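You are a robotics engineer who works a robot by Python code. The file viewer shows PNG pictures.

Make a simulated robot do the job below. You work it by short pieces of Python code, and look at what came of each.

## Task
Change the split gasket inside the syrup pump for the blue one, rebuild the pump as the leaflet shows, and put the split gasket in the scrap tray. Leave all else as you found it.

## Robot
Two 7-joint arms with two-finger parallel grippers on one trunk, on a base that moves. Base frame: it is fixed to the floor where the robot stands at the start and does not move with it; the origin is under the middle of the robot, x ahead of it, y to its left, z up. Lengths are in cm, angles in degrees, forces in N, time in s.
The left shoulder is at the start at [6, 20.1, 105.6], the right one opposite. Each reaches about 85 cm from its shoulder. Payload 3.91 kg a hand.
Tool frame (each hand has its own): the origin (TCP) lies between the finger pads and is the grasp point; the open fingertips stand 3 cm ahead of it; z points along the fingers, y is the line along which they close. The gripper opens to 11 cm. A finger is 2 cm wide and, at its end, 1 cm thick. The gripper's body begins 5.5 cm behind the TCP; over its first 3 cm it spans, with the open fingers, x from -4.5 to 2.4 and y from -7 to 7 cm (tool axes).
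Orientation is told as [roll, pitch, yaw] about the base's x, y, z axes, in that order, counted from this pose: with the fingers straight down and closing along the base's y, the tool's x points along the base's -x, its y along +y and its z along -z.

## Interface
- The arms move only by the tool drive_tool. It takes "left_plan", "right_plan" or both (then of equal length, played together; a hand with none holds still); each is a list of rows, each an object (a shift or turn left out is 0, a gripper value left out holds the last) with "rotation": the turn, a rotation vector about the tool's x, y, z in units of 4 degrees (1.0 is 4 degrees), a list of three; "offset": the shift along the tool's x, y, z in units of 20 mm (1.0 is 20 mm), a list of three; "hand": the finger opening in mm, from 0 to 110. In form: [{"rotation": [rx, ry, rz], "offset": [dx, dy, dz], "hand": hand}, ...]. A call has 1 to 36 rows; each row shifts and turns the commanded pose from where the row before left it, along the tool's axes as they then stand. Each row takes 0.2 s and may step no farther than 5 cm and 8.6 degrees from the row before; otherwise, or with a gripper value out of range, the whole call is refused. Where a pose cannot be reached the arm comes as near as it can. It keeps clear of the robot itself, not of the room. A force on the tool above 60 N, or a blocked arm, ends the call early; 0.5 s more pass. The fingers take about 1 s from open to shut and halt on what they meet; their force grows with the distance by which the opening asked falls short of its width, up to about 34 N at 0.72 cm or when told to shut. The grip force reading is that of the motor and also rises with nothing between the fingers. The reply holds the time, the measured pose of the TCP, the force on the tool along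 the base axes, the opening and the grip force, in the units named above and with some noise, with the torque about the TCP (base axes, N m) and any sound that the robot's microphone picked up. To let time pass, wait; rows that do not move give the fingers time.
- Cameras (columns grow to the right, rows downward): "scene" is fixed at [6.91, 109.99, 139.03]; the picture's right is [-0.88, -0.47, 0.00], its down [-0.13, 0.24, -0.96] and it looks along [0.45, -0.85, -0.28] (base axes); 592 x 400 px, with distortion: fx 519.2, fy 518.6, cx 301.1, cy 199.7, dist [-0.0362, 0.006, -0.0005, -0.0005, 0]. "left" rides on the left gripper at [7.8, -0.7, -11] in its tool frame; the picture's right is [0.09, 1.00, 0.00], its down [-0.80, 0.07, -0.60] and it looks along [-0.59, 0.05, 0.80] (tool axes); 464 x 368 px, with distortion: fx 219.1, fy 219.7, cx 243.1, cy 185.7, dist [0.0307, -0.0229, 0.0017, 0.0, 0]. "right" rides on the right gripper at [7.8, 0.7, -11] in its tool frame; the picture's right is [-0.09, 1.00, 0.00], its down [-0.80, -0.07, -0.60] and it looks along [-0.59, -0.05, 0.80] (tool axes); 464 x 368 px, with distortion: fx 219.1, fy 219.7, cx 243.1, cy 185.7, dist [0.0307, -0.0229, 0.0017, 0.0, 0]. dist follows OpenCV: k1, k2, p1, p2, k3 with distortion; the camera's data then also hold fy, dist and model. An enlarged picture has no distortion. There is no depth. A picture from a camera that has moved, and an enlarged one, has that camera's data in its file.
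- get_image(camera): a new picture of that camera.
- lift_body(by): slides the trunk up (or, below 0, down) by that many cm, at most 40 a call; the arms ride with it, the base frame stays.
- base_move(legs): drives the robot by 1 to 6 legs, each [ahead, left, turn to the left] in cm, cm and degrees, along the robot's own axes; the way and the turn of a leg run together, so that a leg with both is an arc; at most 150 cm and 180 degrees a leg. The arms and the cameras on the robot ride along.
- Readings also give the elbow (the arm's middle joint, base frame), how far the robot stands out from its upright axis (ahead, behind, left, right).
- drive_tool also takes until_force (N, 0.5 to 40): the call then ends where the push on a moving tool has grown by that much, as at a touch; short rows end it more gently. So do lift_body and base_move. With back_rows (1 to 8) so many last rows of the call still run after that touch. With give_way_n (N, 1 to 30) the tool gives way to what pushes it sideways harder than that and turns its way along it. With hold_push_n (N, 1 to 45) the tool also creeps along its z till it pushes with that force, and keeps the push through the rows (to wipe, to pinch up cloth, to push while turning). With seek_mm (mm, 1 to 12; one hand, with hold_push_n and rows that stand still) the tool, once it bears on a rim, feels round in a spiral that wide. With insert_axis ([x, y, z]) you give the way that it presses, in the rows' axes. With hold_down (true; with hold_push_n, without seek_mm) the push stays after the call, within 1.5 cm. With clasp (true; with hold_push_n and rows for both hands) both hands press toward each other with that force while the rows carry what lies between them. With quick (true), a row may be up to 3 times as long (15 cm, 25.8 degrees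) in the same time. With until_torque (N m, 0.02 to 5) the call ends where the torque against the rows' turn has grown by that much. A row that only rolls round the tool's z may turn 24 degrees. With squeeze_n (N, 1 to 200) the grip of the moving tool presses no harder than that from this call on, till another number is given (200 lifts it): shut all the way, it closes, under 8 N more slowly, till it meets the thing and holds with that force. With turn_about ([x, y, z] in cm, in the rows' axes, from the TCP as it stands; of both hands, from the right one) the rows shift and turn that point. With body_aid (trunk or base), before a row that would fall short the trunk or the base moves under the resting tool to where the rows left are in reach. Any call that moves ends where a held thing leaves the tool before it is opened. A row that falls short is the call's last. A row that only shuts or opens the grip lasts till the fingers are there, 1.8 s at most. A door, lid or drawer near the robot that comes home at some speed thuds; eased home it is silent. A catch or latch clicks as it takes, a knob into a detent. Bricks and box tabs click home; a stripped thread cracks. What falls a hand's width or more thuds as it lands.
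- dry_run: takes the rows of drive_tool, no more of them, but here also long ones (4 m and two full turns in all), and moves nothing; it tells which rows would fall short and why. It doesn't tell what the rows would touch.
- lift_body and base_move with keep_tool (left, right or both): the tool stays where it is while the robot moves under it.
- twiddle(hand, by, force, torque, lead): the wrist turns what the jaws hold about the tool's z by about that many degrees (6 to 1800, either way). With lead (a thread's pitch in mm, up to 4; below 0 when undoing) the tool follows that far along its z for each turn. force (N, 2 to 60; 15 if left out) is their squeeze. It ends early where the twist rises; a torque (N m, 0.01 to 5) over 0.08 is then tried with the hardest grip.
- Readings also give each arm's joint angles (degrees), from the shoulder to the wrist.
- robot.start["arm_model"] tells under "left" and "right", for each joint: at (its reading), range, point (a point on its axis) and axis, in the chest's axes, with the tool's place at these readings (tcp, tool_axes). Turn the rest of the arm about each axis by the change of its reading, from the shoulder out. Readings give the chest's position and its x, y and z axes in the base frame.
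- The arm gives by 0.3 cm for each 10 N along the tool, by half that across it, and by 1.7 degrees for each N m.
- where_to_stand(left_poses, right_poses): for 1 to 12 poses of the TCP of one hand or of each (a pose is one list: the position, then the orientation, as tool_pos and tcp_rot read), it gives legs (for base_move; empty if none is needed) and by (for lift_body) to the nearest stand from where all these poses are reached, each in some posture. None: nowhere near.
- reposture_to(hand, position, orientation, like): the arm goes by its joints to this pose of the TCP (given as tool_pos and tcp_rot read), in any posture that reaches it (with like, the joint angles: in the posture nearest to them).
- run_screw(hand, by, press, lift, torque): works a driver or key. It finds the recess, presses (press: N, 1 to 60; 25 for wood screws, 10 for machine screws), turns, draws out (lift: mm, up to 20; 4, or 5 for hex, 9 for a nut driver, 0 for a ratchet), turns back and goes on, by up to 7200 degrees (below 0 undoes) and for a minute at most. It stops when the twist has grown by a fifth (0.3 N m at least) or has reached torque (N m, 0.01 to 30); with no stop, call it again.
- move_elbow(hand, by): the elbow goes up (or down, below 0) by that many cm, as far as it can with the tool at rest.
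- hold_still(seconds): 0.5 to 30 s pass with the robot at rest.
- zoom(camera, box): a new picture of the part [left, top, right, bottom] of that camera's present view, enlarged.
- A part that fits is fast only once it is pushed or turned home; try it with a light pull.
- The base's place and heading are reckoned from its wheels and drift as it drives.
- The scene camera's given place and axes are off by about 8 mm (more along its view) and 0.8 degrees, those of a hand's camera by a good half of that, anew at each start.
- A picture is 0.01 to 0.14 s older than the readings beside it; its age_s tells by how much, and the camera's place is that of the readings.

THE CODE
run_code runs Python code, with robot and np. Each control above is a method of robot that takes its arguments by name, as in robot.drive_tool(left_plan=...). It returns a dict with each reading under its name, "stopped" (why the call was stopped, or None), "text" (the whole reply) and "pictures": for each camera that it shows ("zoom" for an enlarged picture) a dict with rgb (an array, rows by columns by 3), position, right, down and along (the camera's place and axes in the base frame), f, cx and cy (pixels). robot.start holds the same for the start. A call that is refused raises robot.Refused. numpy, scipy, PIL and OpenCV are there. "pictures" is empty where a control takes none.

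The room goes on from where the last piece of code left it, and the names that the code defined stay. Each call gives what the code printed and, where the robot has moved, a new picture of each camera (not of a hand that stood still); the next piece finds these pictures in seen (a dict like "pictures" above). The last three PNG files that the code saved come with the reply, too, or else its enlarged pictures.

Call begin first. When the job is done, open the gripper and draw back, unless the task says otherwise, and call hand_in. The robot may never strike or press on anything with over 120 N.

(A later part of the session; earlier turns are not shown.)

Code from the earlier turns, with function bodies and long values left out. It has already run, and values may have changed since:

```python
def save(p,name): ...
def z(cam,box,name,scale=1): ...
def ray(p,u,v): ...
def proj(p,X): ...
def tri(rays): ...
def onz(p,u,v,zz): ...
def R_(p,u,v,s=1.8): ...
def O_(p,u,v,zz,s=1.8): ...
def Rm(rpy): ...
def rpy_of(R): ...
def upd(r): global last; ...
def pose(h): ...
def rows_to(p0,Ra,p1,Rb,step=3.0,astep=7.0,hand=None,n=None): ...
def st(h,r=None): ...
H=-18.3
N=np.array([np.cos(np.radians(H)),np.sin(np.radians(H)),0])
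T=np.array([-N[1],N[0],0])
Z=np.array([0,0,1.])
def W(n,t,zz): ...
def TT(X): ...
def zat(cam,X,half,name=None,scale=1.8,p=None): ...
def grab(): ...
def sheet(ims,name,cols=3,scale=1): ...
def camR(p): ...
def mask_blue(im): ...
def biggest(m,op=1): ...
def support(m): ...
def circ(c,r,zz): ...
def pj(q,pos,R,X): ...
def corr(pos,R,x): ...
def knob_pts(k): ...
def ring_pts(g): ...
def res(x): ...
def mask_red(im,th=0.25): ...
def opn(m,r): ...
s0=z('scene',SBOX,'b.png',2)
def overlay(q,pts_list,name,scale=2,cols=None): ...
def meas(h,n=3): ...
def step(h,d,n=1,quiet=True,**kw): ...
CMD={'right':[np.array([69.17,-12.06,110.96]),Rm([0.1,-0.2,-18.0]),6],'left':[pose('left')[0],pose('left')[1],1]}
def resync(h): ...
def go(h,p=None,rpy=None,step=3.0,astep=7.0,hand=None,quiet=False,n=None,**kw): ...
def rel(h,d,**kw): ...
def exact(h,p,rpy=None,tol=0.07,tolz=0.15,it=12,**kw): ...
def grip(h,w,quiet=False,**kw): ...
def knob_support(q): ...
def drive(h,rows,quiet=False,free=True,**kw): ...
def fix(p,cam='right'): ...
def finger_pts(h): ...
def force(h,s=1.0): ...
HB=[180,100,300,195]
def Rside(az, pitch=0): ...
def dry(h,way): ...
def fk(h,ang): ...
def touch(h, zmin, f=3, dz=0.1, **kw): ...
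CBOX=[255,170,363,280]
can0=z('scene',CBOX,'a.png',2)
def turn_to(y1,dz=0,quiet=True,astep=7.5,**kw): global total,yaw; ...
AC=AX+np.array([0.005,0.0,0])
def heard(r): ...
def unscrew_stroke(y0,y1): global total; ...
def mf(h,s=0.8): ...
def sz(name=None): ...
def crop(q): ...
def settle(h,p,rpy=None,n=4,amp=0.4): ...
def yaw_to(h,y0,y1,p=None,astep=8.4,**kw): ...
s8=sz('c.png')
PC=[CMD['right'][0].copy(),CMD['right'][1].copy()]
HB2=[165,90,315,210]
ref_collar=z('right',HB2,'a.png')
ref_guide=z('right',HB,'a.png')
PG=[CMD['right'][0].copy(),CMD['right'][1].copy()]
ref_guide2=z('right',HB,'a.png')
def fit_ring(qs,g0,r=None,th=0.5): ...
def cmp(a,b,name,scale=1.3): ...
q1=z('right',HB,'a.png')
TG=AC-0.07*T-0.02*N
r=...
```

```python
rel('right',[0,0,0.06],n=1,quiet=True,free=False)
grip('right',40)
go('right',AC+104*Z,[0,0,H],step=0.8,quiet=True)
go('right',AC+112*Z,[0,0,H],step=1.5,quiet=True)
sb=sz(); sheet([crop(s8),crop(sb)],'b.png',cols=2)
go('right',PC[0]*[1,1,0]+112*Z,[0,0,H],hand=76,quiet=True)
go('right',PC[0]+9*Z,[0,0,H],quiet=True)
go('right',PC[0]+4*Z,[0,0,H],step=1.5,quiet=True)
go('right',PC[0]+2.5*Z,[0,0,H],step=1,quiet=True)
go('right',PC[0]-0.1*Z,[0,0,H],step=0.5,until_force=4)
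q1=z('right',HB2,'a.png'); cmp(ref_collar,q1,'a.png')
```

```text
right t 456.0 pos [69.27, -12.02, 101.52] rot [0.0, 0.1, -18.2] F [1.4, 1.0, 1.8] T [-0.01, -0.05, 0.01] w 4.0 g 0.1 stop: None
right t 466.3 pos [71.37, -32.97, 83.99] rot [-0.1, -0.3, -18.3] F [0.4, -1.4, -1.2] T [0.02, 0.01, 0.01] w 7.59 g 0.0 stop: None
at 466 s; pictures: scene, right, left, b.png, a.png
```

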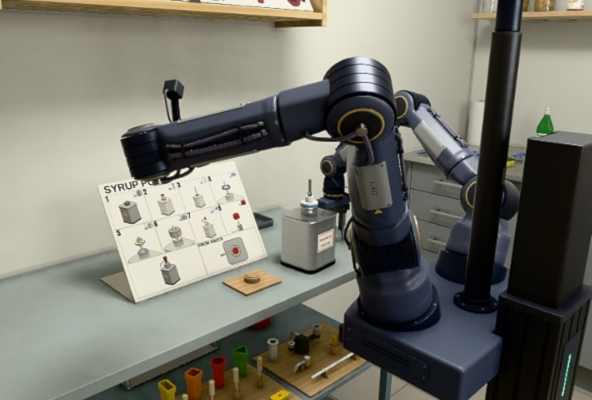

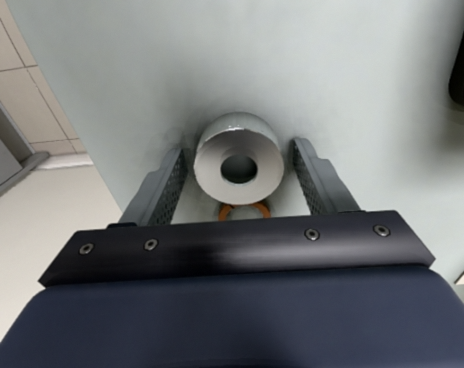

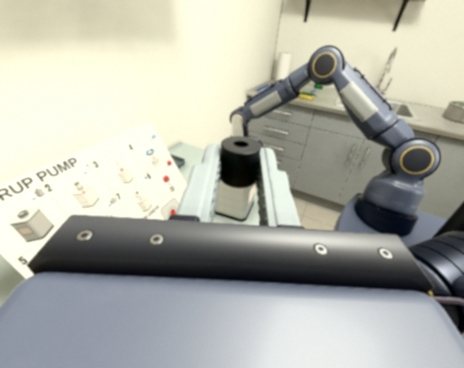

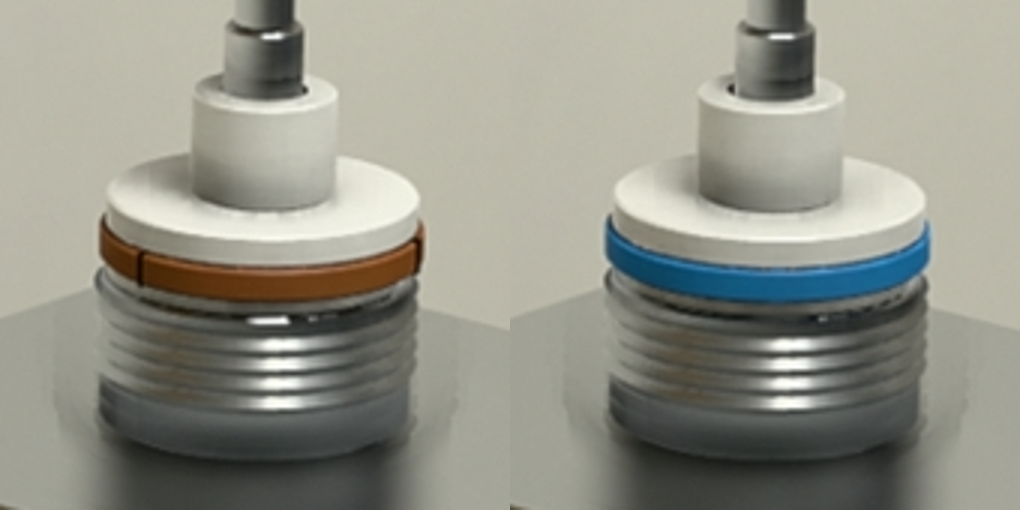

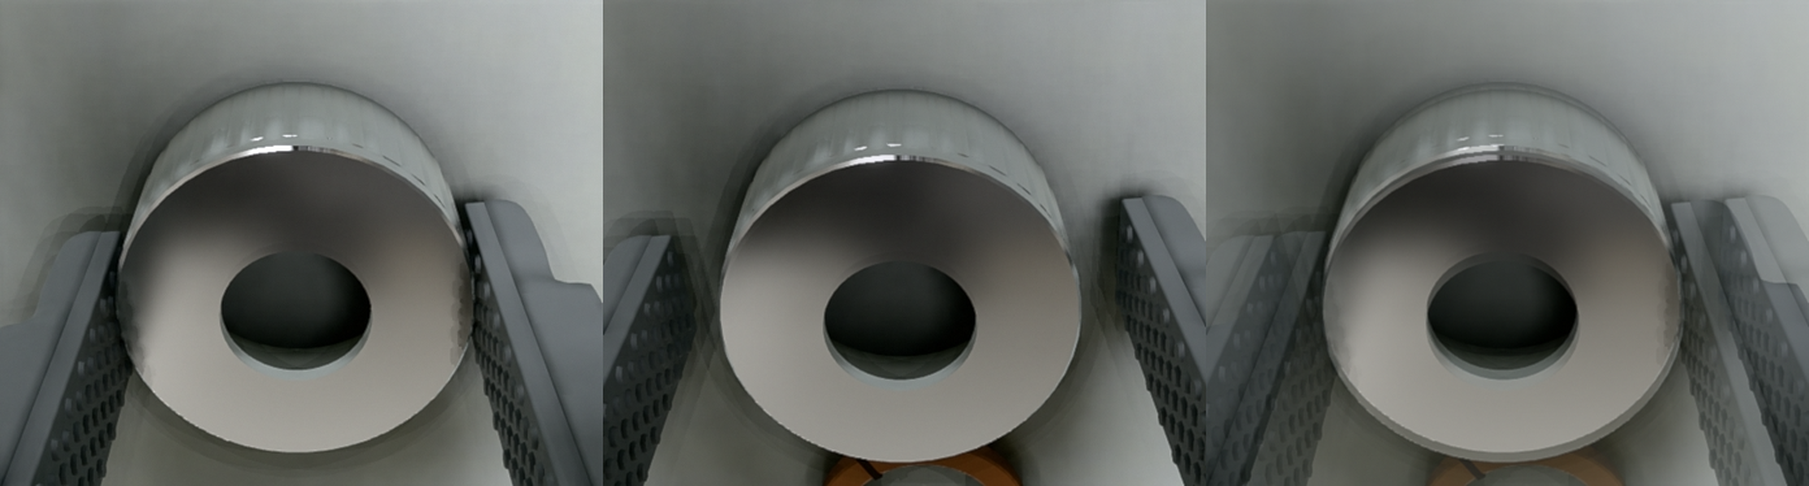

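```python
rel('right',[0,0,0.15],n=1,quiet=True,free=False)
grip('right',0,squeeze_n=200)
rel('right',[0,0,3],step=1,quiet=True)
go('right',PC[0]*[1,1,0]+112*Z,[0,0,H],quiet=True)
go('right',AC+112*Z,[0,0,H],quiet=True,step=2.5)
for zz in (111,110): go('right',AC+zz*Z,[0,0,H],quiet=True)
q=fix(z('right',HB2,'a.png')); c=CMD['right'][0]
overlay(q,[finger_pts('right'),circ(c,2.9,c[2]-1.4)[::2],circ(c,2.9,c[2]-4.2)[::2],circ(c,1.22,c[2]-1.4)[::3]],'a.png')
r=go('right',AC+103.6*Z,step=0.6,until_force=3)
sb=sz('b.png')
```

```text
right t 468.4 pos [71.31, -33.08, 83.83] rot [-0.1, -0.1, -18.3] F [0.5, -0.1, -0.1] T [0.01, -0.02, 0.01] w 5.78 g 33.6 stop: None
right t 478.0 pos [69.3, -12.05, 103.61] rot [-0.3, 0.0, -18.3] F [-0.6, -0.2, -0.6] T [0.03, 0.0, 0.0] w 5.78 g 34.3 stop: None
at 478 s; pictures: scene, right, left, a.png, b.png
```

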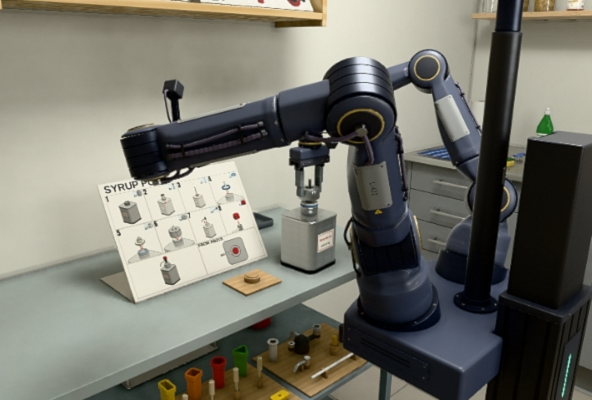

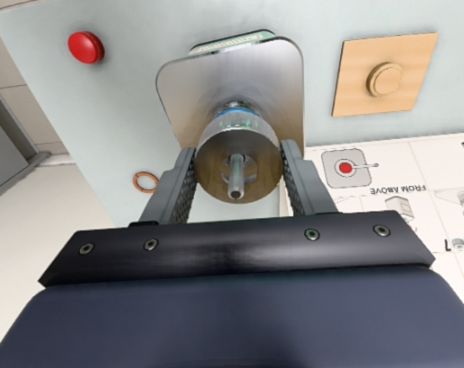

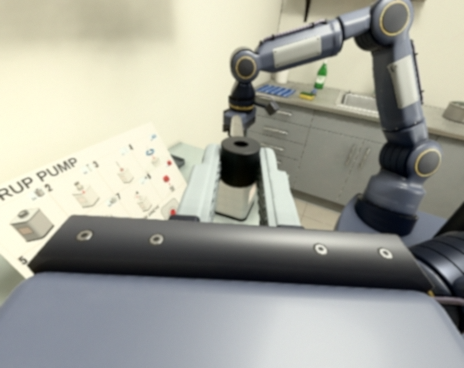

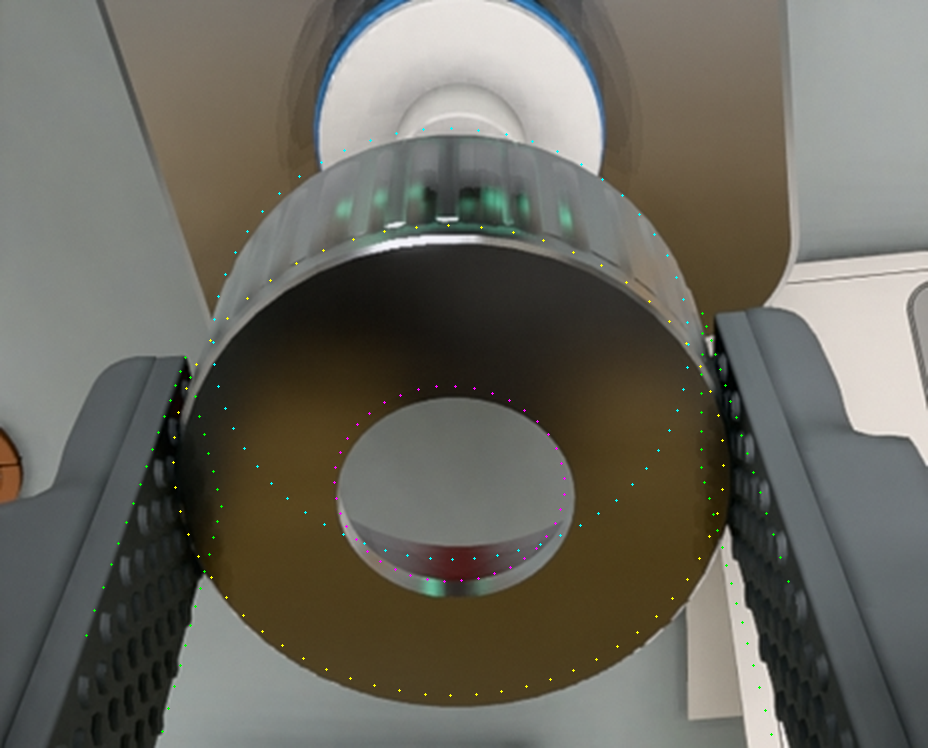

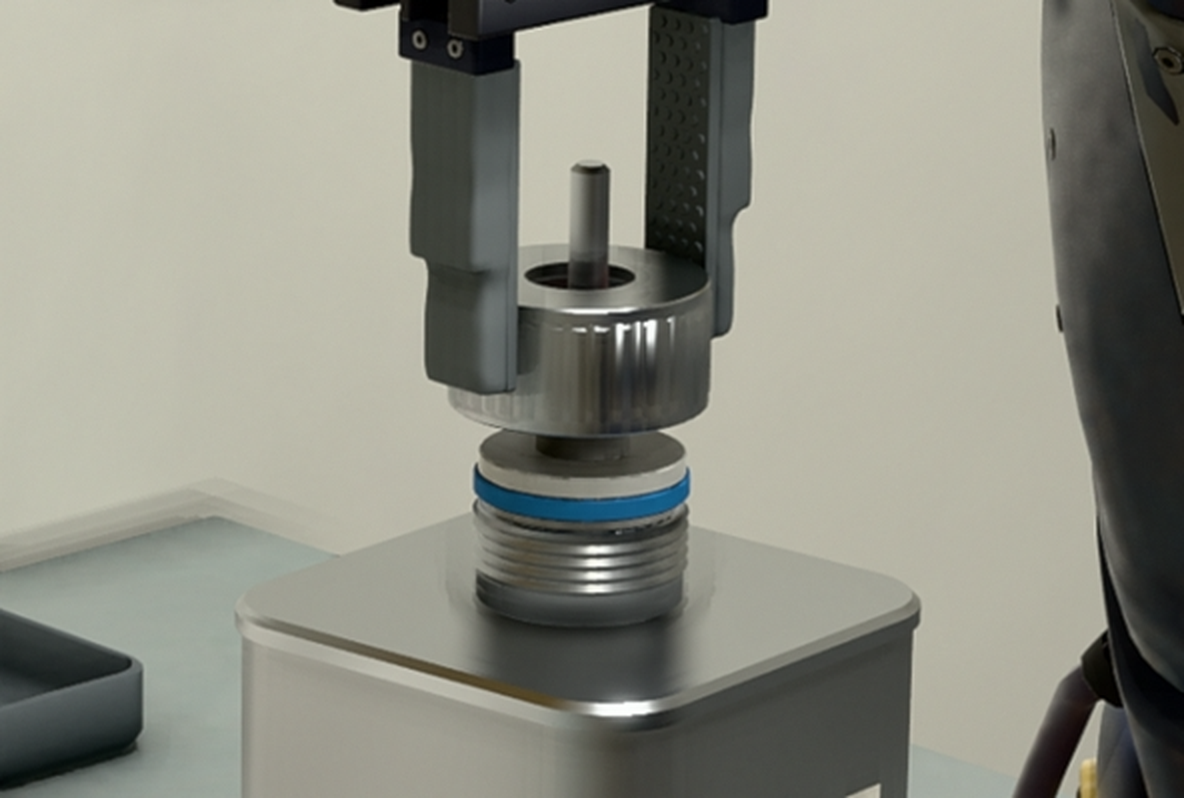

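```python
TG=AC-0.06*N-0.06*T
go('right',TG+102.8*Z,[0,0,H],step=0.3)
log=touch('right',100.3,4,0.12); print(log)
sb=sz('b.png'); q=fix(z('right',HB2,'a.png',2))
```

```text
right t 478.8 pos [69.1, -12.02, 102.72] rot [-0.3, -0.1, -18.3] F [-0.5, 0.2, -0.4] T [0.03, -0.02, -0.01] w 5.78 g 34.0 stop: None
[(101.47, 0.3), (101.35, 1.1), (101.23, 0.3), (101.11, 0.8), (100.99, -0.1), (100.87, -1.6), (100.75, 2.8), (100.63, 6.8)]
right t 489.6 pos [69.04, -12.05, 100.87] rot [0.0, -0.1, -18.4] F [-3.2, -0.7, 5.8] T [-0.02, 0.12, 0.0] w 5.78 g 33.8 stop: None
[(102.67, 0.3), (102.55, -0.4), (102.43, -0.4), (102.31, 0.1), (102.19, -0.3), (102.07, 0.1), (101.95, 0.0), (101.83, -0.4), (101.71, 0.4), (101.59, 0.7), (101.47, 0.3), (101.35, 1.1), (101.23, 0.3), (101.11, 0.8), (100.99, -0.1), (100.87, -1.6), (100.75, 2.8), (100.63, 6.8)]
at 490 s; pictures: scene, right, b.png, a.png
```

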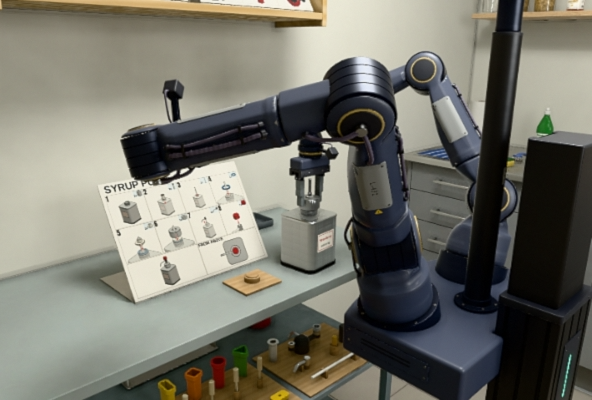

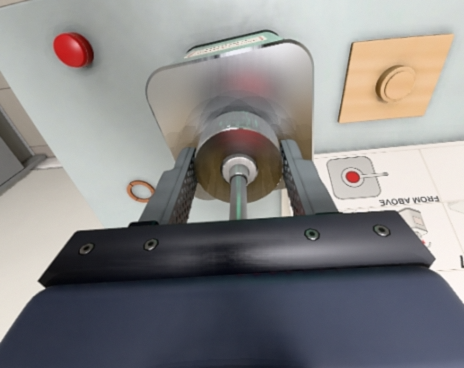

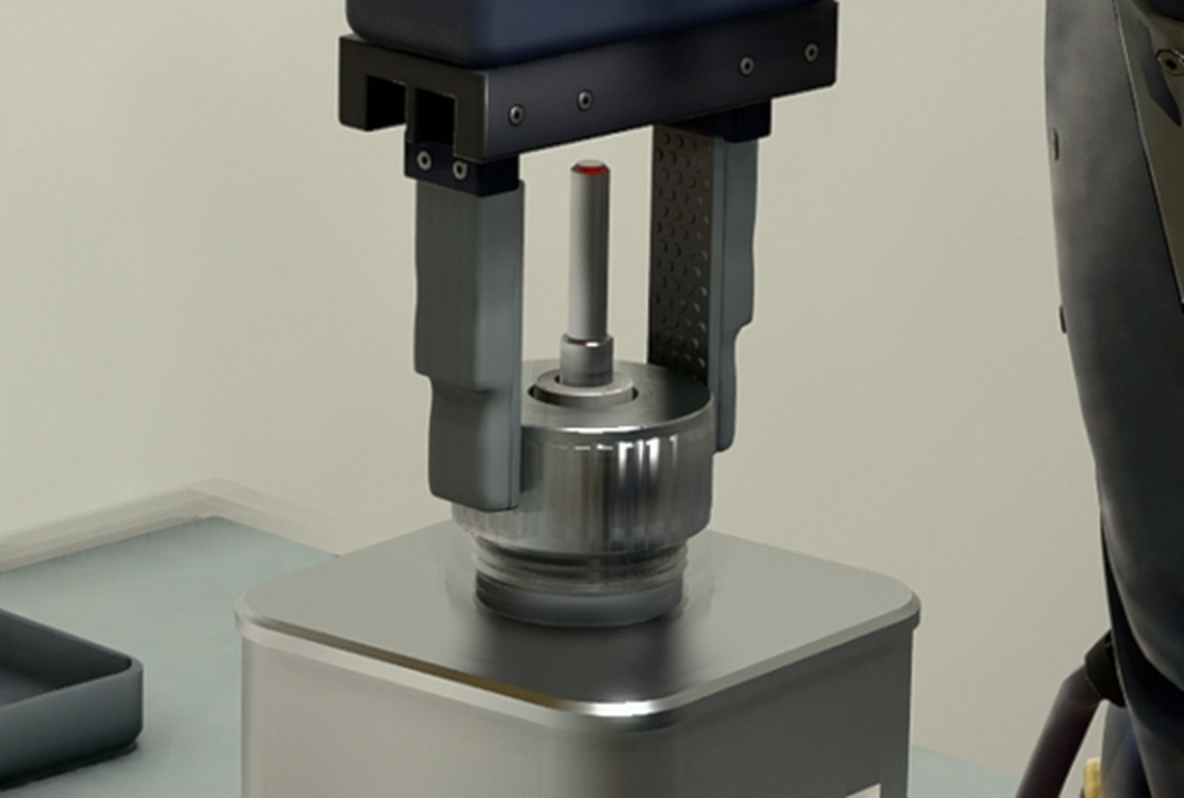

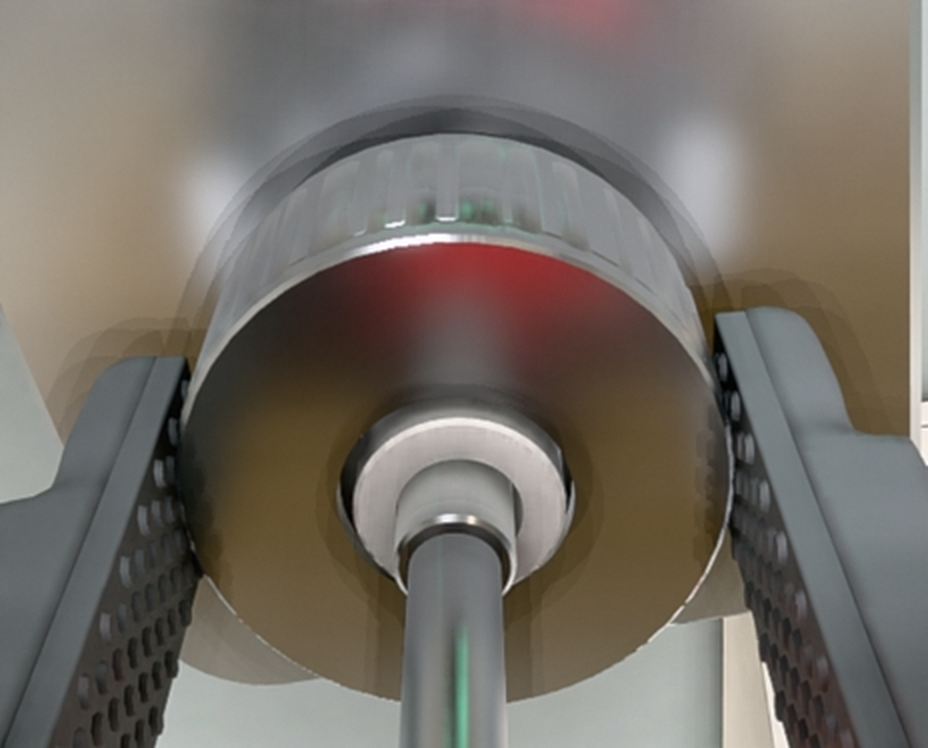

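```python
yaw=H; total=0
for i in range(6):
    f=mf('right',0.5)
    d=np.array([0.008*f[0],0.008*f[1],-0.0125+0.012*(f[2]-4)])
    yaw-=15; total+=15
    r=go('right',CMD['right'][0]+d,[0,0,yaw],astep=5,quiet=True,free=False)
    print(total,CMD['right'][0].round(2),r['right_tool_pos'],r['right_tcp_rot'],r['right_force'],r['right_wrist_torque'],r['stopped'],heard(r))
    if r['stopped'] or abs(r['right_wrist_torque'][2])>0.25: break
s12=sz(); sheet([crop(s0),crop(sb),crop(s12)],'a.png')
```

```text
15 [ 69.09 -12.15 100.64] [69.05, -12.04, 100.85] [0.0, -0.1, -33.3] [-3.4, -2.1, 2.9] [0.03, -0.01, 0.01] None []
30 [ 69.07 -12.16 100.63] [69.06, -12.03, 100.84] [0.1, -0.1, -48.3] [-3.1, -2.0, 6.1] [0.02, 0.04, 0.02] None []
45 [ 69.04 -12.16 100.64] [69.07, -12.02, 100.83] [-0.1, -0.2, -63.2] [-0.2, -0.4, 5.1] [-0.02, 0.07, 0.06] None []
60 [ 69.04 -12.16 100.65] [69.09, -12.01, 100.82] [-0.1, -0.1, -78.2] [-0.6, 0.0, 4.6] [0.0, 0.06, 0.0] None []
75 [ 69.04 -12.16 100.65] [69.17, -12.0, 100.87] [0.1, -0.1, -93.0] [0.6, -0.3, 2.8] [0.0, 0.09, 0.02] None []
90 [ 69.04 -12.16 100.64] [69.19, -12.01, 100.86] [0.0, 0.1, -108.3] [2.4, 0.4, 2.5] [-0.01, 0.12, 0.04] None []
at 499 s; pictures: scene, right, a.png
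```

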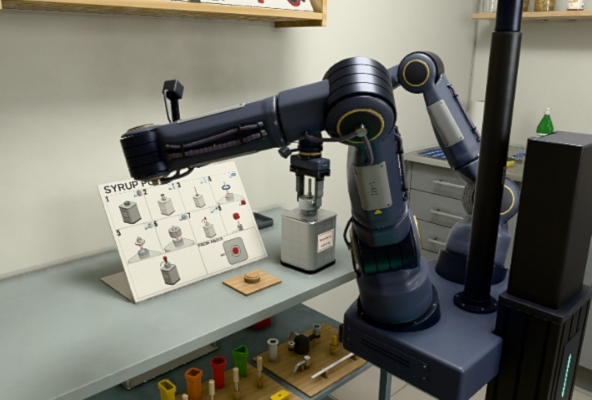

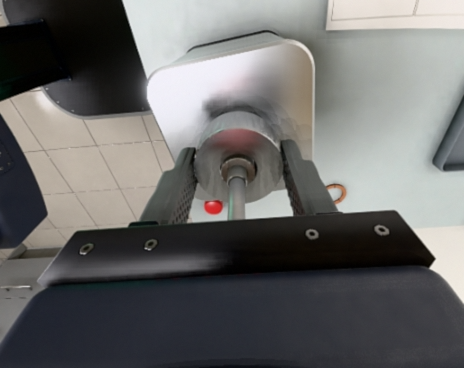

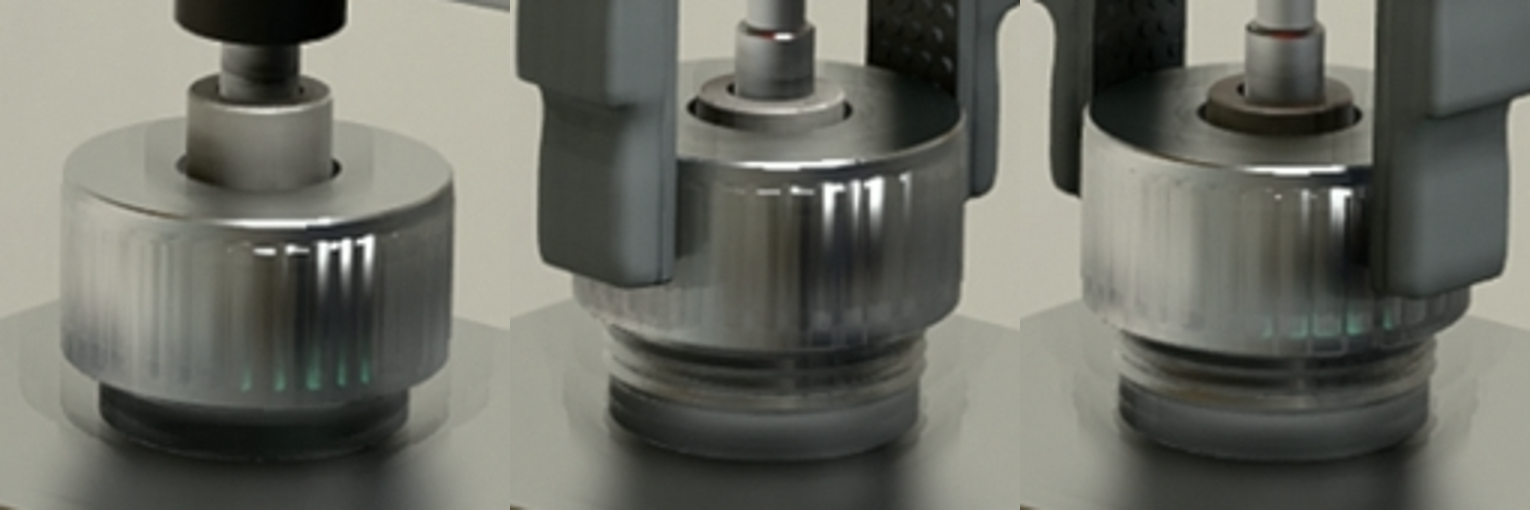

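```python
grip('right',72)
yaw_to('right',yaw,H+120,p=AC+100.8*Z); yaw=H+120
r=upd(robot.twiddle(hand='right',by=720,force=25,lead=3)); print(r['text']); resync('right')
s13=sz(); sheet([crop(s0),crop(s12),crop(s13)],'a.png')
```

```text
right t 500.5 pos [69.17, -12.04, 100.87] rot [0.0, -0.1, -108.4] F [-0.2, -0.5, 0.3] T [0.02, 0.01, 0.03] w 7.17 g 0.0 stop: None
right t 507.3 pos [69.21, -12.02, 100.7] rot [-0.1, 0.1, 101.8] F [-0.2, -0.3, -0.1] T [-0.03, 0.0, 0.06] w 7.17 g 0.1 stop: None
time_s: 548.1
left_tool_pos: [64.26, 34.62, 124.08]
left_tcp_rot: [-104.0, 89.9, -7.4]
left_force: [-0.6, -0.4, -0.1]
left_mean force: [-0.01, -0.13, -0.23]
left_wrist_torque: [0.04, 0.0, 0.02]
left_width: 2.42
left_finger_force: 34.1
left_joint angles: [-47.8, -21.1, -87.5, 94.3, 49.9, 100.5, 74.2]
left_elbow: [33.23, 45.69, 132.37]
right_tool_pos: [69.21, -12.16, 100.19]
right_tcp_rot: [0.2, -0.1, -78.6]
right_force: [0.3, 0.3, -0.8]
right_mean force: [-0.5, -0.03, -0.09]
right_wrist_torque: [0.02, -0.03, 0.04]
right_width: 7.27
right_finger_force: 0.0
right_joint angles: [-41.3, 43.9, -27.5, 81.8, -0.2, 64.4, 80.1]
right_elbow: [40.91, -13.04, 133.94]
trunk travel left (down, up): [-50.4, 8.6]
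robot x, y, heading: [22.85, 7.91, -18.2]
stands out: [56.4, 28.7, 62.4, 29.8]
chest position: [22.86, 7.84, 105.81]
chest axes: [[0.9501, -0.312, -0.0013], [0.312, 0.9501, -0.0013], [0.0016, 0.0008, 1.0]]
fingers rolled: 720.0
strokes: 5
at 548 s; pictures: scene, right, left, a.png
```

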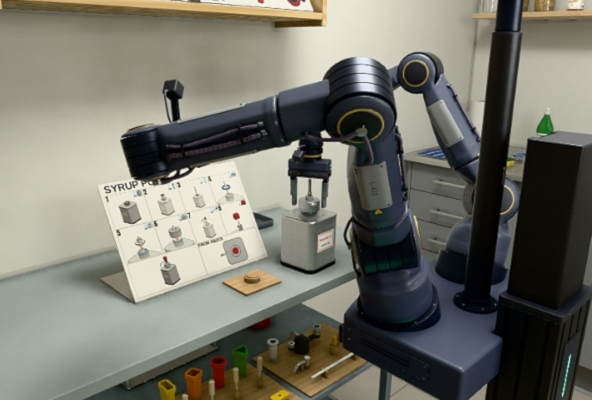

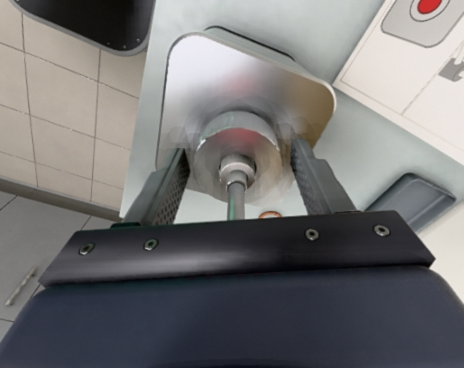

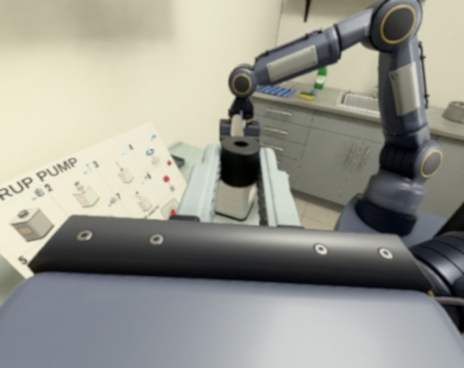

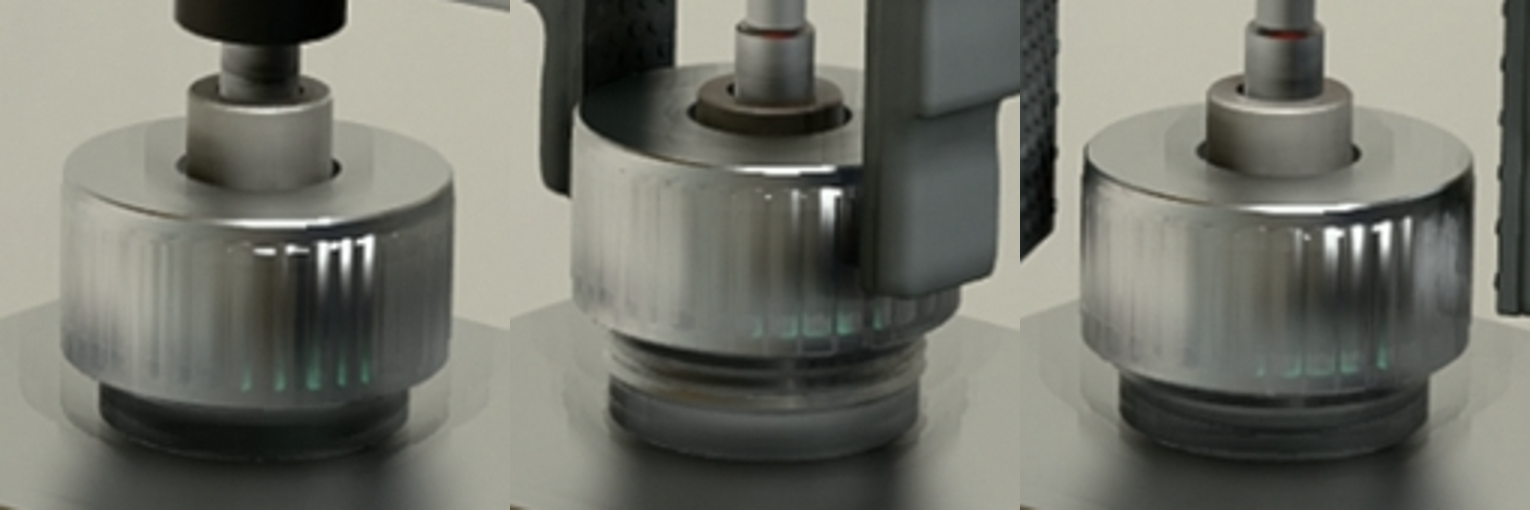

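```python
yaw_to('right',-78.6,H+110,p=AC+100.3*Z); yaw=H+110
grip('right',0,squeeze_n=200)
total=0
def tight_steps(stepdeg,n,tlim):
    global yaw,total
    for i in range(n):
        f=mf('right',0.5)
        d=np.array([0.006*f[0],0.006*f[1],-0.3*stepdeg/360+0.008*(f[2]-1)])
        yaw-=stepdeg; total+=stepdeg
        r=go('right',CMD['right'][0]+d,[0,0,yaw],astep=5,quiet=True,free=False)
        r2=upd(robot.hold_still(seconds=0.5))
        print(total,CMD['right'][0].round(2),r2['right_tcp_rot'],r2['right_mean force'],r['right_wrist_torque'][2],r2['right_wrist_torque'][2],r['stopped'],heard(r))
        if r['stopped'] or (r['right_wrist_torque'][2]+r2['right_wrist_torque'][2])/2>tlim: return True
    return False
done=tight_steps(15,12,0.12)
s14=sz(); sheet([crop(s0),crop(s13),crop(s14)],'a.png')
```

```text
right t 553.3 pos [69.23, -12.13, 100.15] rot [0.2, 0.0, 91.6] F [-0.8, 0.2, -0.2] T [0.02, -0.01, 0.0] w 7.27 g 0.1 stop: None
right t 555.3 pos [69.25, -12.11, 100.2] rot [0.2, 0.0, 91.5] F [3.0, 1.2, 2.6] T [0.01, 0.29, 0.01] w 5.81 g 33.6 stop: None
15 [ 69.2  -12.1  100.29] [0.1, 0.1, 76.5] [-1.9, -0.61, 0.45] 0.03 -0.03 None []
30 [ 69.19 -12.11 100.27] [0.3, 0.0, 61.4] [1.04, 0.46, 1.89] 0.01 -0.06 None []
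45 [ 69.2  -12.1  100.27] [0.2, 0.0, 46.6] [0.47, -2.89, -0.07] 0.05 0.05 None []
60 [ 69.2  -12.12 100.25] [0.1, 0.1, 31.6] [1.96, 0.24, 1.81] 0.02 0.01 None []
75 [ 69.22 -12.11 100.24] [0.2, 0.1, 16.6] [2.37, 0.46, 2.04] 0.04 0.0 None []
90 [ 69.23 -12.11 100.24] [0.3, 0.2, 1.8] [2.8, -1.27, 1.9] 0.01 0.05 None []
105 [ 69.25 -12.12 100.23] [0.3, -0.1, -13.6] [3.59, -2.26, 1.74] 0.01 -0.02 None []
120 [ 69.27 -12.13 100.23] [0.3, 0.0, -28.8] [1.65, -2.46, -0.2] 0.02 0.05 None []
135 [ 69.28 -12.15 100.21] [0.3, 0.1, -43.1] [0.74, -0.18, 1.75] 0.06 0.02 None []
150 [ 69.28 -12.15 100.2 ] [0.1, 0.0, -58.5] [-2.16, -0.96, 2.81] 0.05 0.01 None []
165 [ 69.27 -12.15 100.2 ] [0.2, 0.1, -73.2] [-1.33, -2.64, 2.27] 0.03 0.04 None []
180 [ 69.26 -12.17 100.2 ] [0.3, 0.2, -88.2] [-1.87, -0.91, 0.22] 0.06 -0.02 None []
at 580 s; pictures: scene, right, a.png
```

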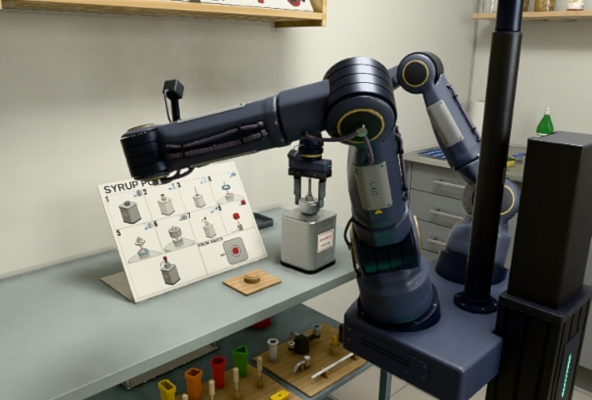

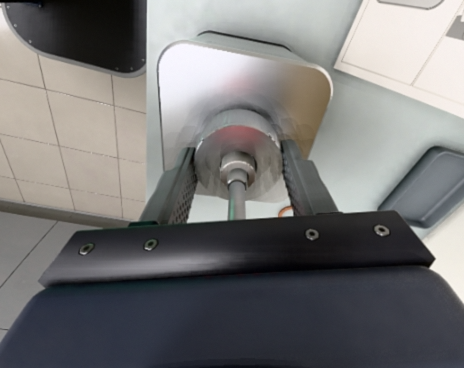

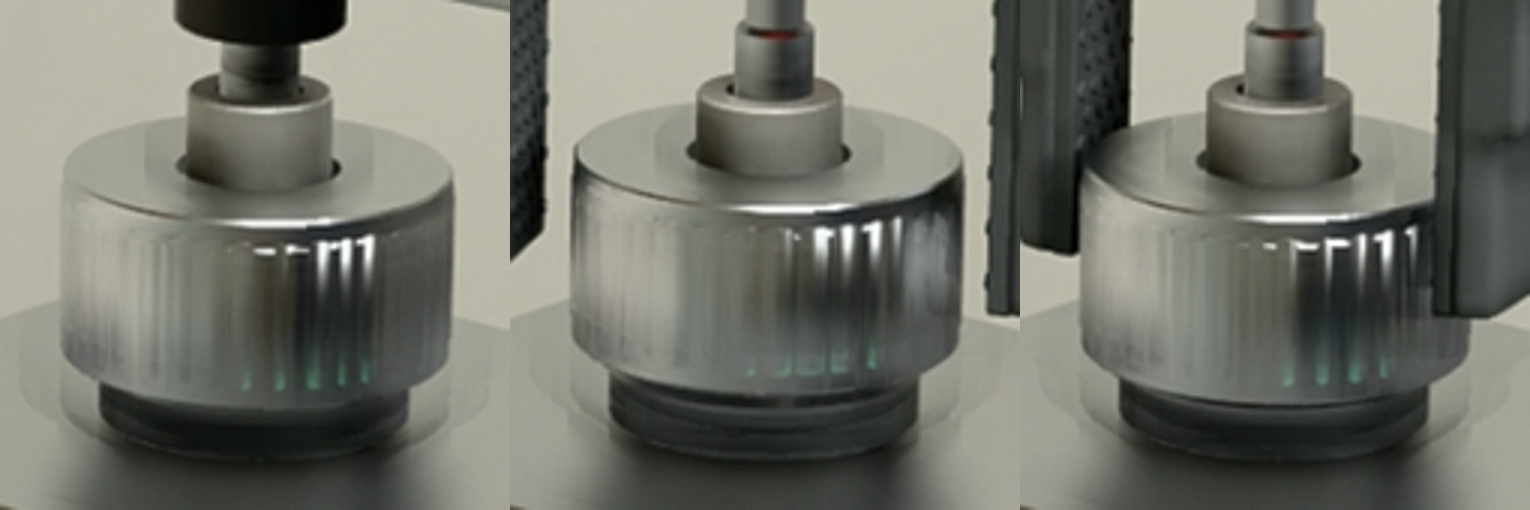

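```python
grip('right',72)
yaw_to('right',yaw,H+80,p=AC+100.2*Z); yaw=H+80
grip('right',0,squeeze_n=200)
done=tight_steps(8,16,0.10)
if done: done=tight_steps(2.5,16,0.52)
s15=sz(); sheet([crop(s0),crop(s14),crop(s15)],'a.png')
can2=z('scene',CBOX,'b.png',2)
```

```text
right t 581.3 pos [69.24, -12.2, 100.23] rot [0.2, 0.0, -88.4] F [0.1, 0.7, 1.0] T [-0.03, 0.01, -0.03] w 7.18 g 0.1 stop: None
right t 586.0 pos [69.06, -12.07, 100.28] rot [-0.1, 0.1, 61.8] F [-0.6, 0.2, -0.1] T [-0.04, 0.02, 0.01] w 7.18 g 0.0 stop: None
right t 587.8 pos [69.14, -12.05, 100.34] rot [0.1, 0.0, 61.6] F [3.7, -1.2, 0.1] T [0.05, 0.16, -0.03] w 5.8 g 33.9 stop: None
188 [ 69.21 -12.12 100.19] [0.0, 0.1, 53.6] [2.91, -0.53, 0.26] 0.06 0.01 None []
196 [ 69.23 -12.12 100.17] [0.1, 0.0, 45.7] [3.31, -1.27, 1.17] -0.01 0.06 None []
204 [ 69.25 -12.13 100.17] [0.0, -0.1, 37.5] [3.28, -0.99, 1.0] 0.04 0.01 None []
212 [ 69.27 -12.14 100.16] [0.2, 0.0, 29.5] [-0.67, -0.65, 1.83] 0.01 0.07 None []
220 [ 69.26 -12.14 100.17] [0.1, 0.0, 21.6] [2.2, 1.04, -0.01] -0.04 -0.02 None []
228 [ 69.27 -12.13 100.15] [0.1, 0.0, 13.5] [3.47, -0.35, -0.35] 0.02 0.02 None []
236 [ 69.3  -12.13 100.14] [0.1, -0.1, 5.6] [3.13, -0.76, 1.01] 0.05 0.0 None []
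244 [ 69.31 -12.14 100.13] [0.0, 0.1, -2.4] [0.55, -2.79, -0.54] 0.07 0.03 None []
252 [ 69.32 -12.15 100.12] [0.0, 0.0, -10.6] [0.8, -2.83, 0.19] 0.05 0.05 None []
260 [ 69.32 -12.17 100.1 ] [0.2, 0.0, -18.2] [-1.21, -1.78, 1.95] 0.11 0.04 None []
268 [ 69.31 -12.18 100.1 ] [0.2, 0.1, -26.4] [-2.44, -0.97, 0.13] 0.17 0.11 None []
270.5 [ 69.29 -12.19 100.1 ] [0.2, 0.1, -28.8] [-2.35, -1.0, 1.72] 0.14 0.07 None []
273.0 [ 69.28 -12.2  100.1 ] [0.2, 0.1, -31.1] [0.99, -0.24, 1.95] 0.14 0.08 None []
275.5 [ 69.29 -12.19 100.1 ] [0.1, 0.0, -33.7] [2.46, 0.73, 2.17] 0.19 0.12 None []
278.0 [ 69.3  -12.19 100.11] [0.2, 0.1, -36.2] [-3.73, -0.72, -0.16] 0.08 0.08 None []
280.5 [ 69.28 -12.19 100.1 ] [0.2, 0.2, -38.6] [-4.58, -1.25, 0.0] 0.21 0.11 None []
283.0 [ 69.25 -12.2  100.09] [0.3, 0.2, -41.1] [-2.82, -1.13, 1.71] 0.22 0.11 None []
285.5 [ 69.24 -12.2  100.09] [0.1, 0.0, -43.9] [-2.58, -0.77, 1.61] 0.27 0.12 None []
288.0 [ 69.22 -12.21 100.1 ] [0.2, 0.1, -46.0] [-1.53, -2.23, 1.9] 0.27 0.13 None []
290.5 [ 69.21 -12.23 100.11] [0.2, 0.0, -48.8] [-2.52, -1.18, 2.25] 0.26 0.12 None []
293.0 [ 69.2  -12.23 100.12] [0.3, 0.2, -51.3] [-2.66, -0.93, -0.18] 0.35 0.13 None []
295.5 [ 69.18 -12.24 100.11] [0.3, -0.1, -53.5] [1.25, -2.42, 1.09] 0.35 0.15 None []
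298.0 [ 69.19 -12.26 100.11] [0.3, 0.0, -56.0] [2.01, -0.04, 1.84] 0.36 0.21 None []
300.5 [ 69.2  -12.25 100.11] [0.3, 0.0, -58.5] [0.88, 0.61, 1.73] 0.45 0.2 None []
303.0 [ 69.21 -12.25 100.12] [0.2, 0.0, -61.0] [2.15, 0.76, 2.37] 0.42 0.24 None []
305.5 [ 69.23 -12.24 100.12] [0.1, 0.1, -63.6] [-0.83, -1.05, 2.76] 0.49 0.3 None []
308.0 [ 69.22 -12.25 100.14] [0.2, -0.1, -65.9] [2.47, -0.94, 1.91] 0.47 0.29 None []
at 631 s; pictures: scene, right, a.png, b.png
```

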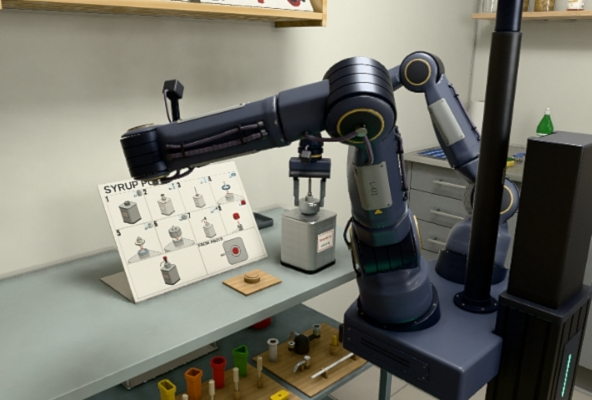

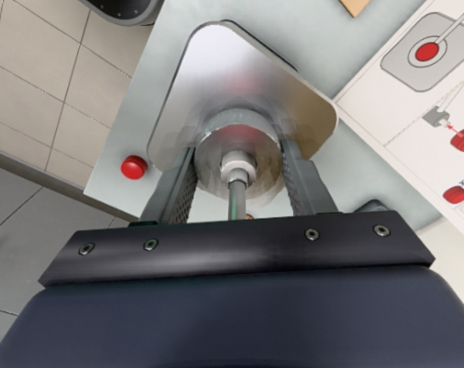

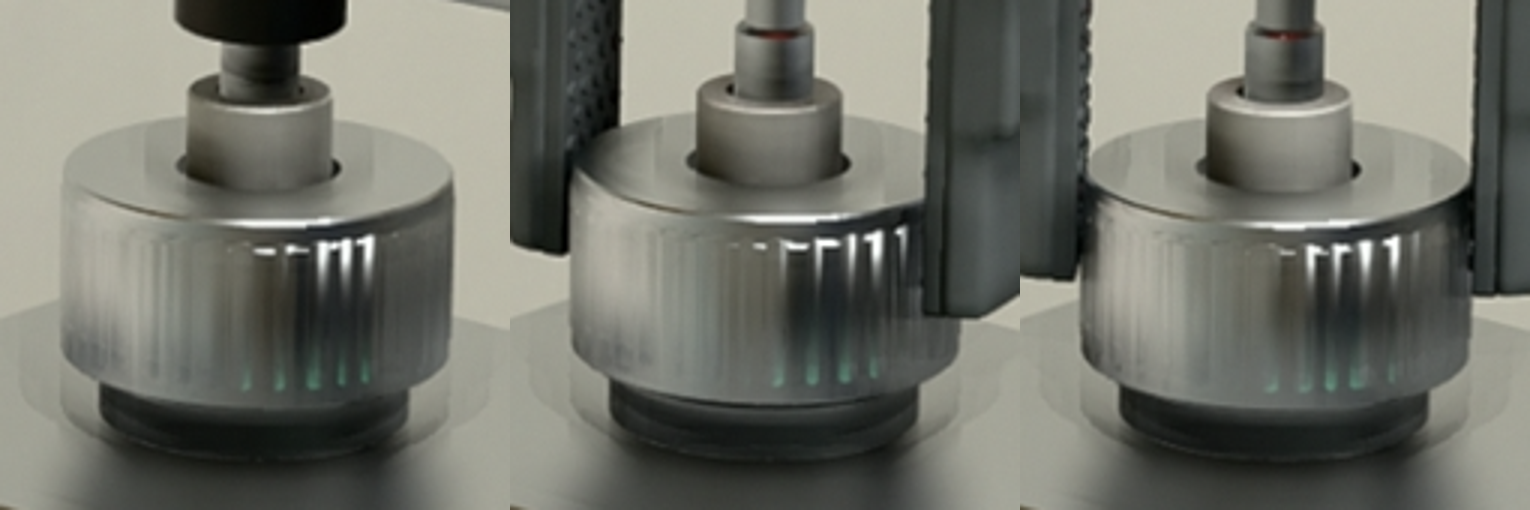

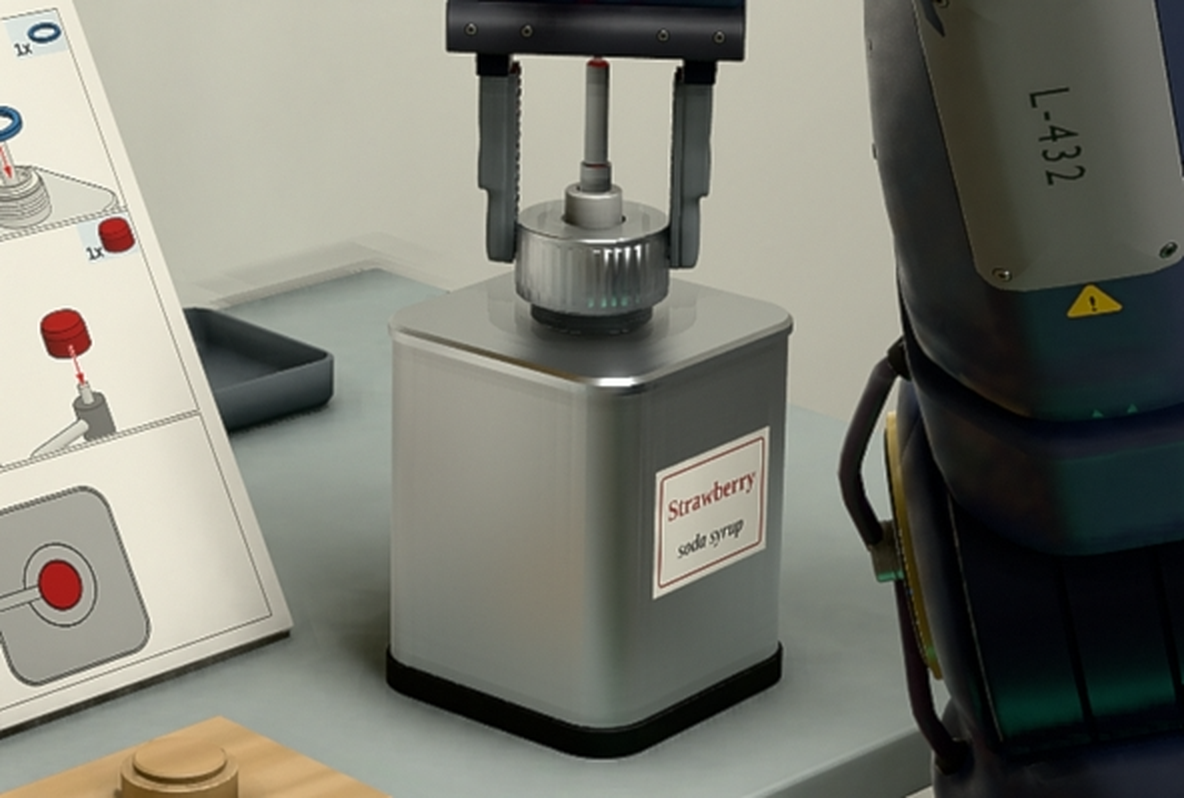

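```python
for i in range(8):
    yaw-=2.5; total+=2.5
    r=go('right',None,[0,0,yaw],n=2,quiet=True,free=False)
    r2=upd(robot.hold_still(seconds=0.5))
    print(total,r2['right_tcp_rot'],r2['right_mean force'],r['right_wrist_torque'][2],r2['right_wrist_torque'][2],r2['right_width'],r['stopped'],heard(r))
    if r['stopped'] or r['right_wrist_torque'][2]>0.62: break
s15=sz(); sheet([crop(s0),crop(s15)],'a.png',cols=2)
can3=z('scene',CBOX,'b.png',2); cmp(can0,can3,'b.png',1.0)
```

```text
310.5 [0.2, 0.2, -68.5] [1.55, 1.25, 1.47] 0.48 0.32 5.75 None []
313.0 [0.1, 0.3, -71.1] [1.82, 2.35, -0.04] 0.41 0.25 5.75 None []
315.5 [0.0, 0.2, -73.5] [-2.55, 2.03, -0.21] 0.37 0.27 5.74 None []
318.0 [-0.1, 0.2, -76.0] [-2.4, -0.75, 0.12] 0.33 0.24 5.75 None []
320.5 [-0.2, 0.2, -78.5] [-0.51, -2.6, 0.1] 0.31 0.27 5.71 None []
323.0 [-0.3, 0.0, -80.8] [-2.5, -1.04, -0.17] 0.67 0.4 5.72 None []
at 638 s; pictures: scene, right, a.png, b.png
```

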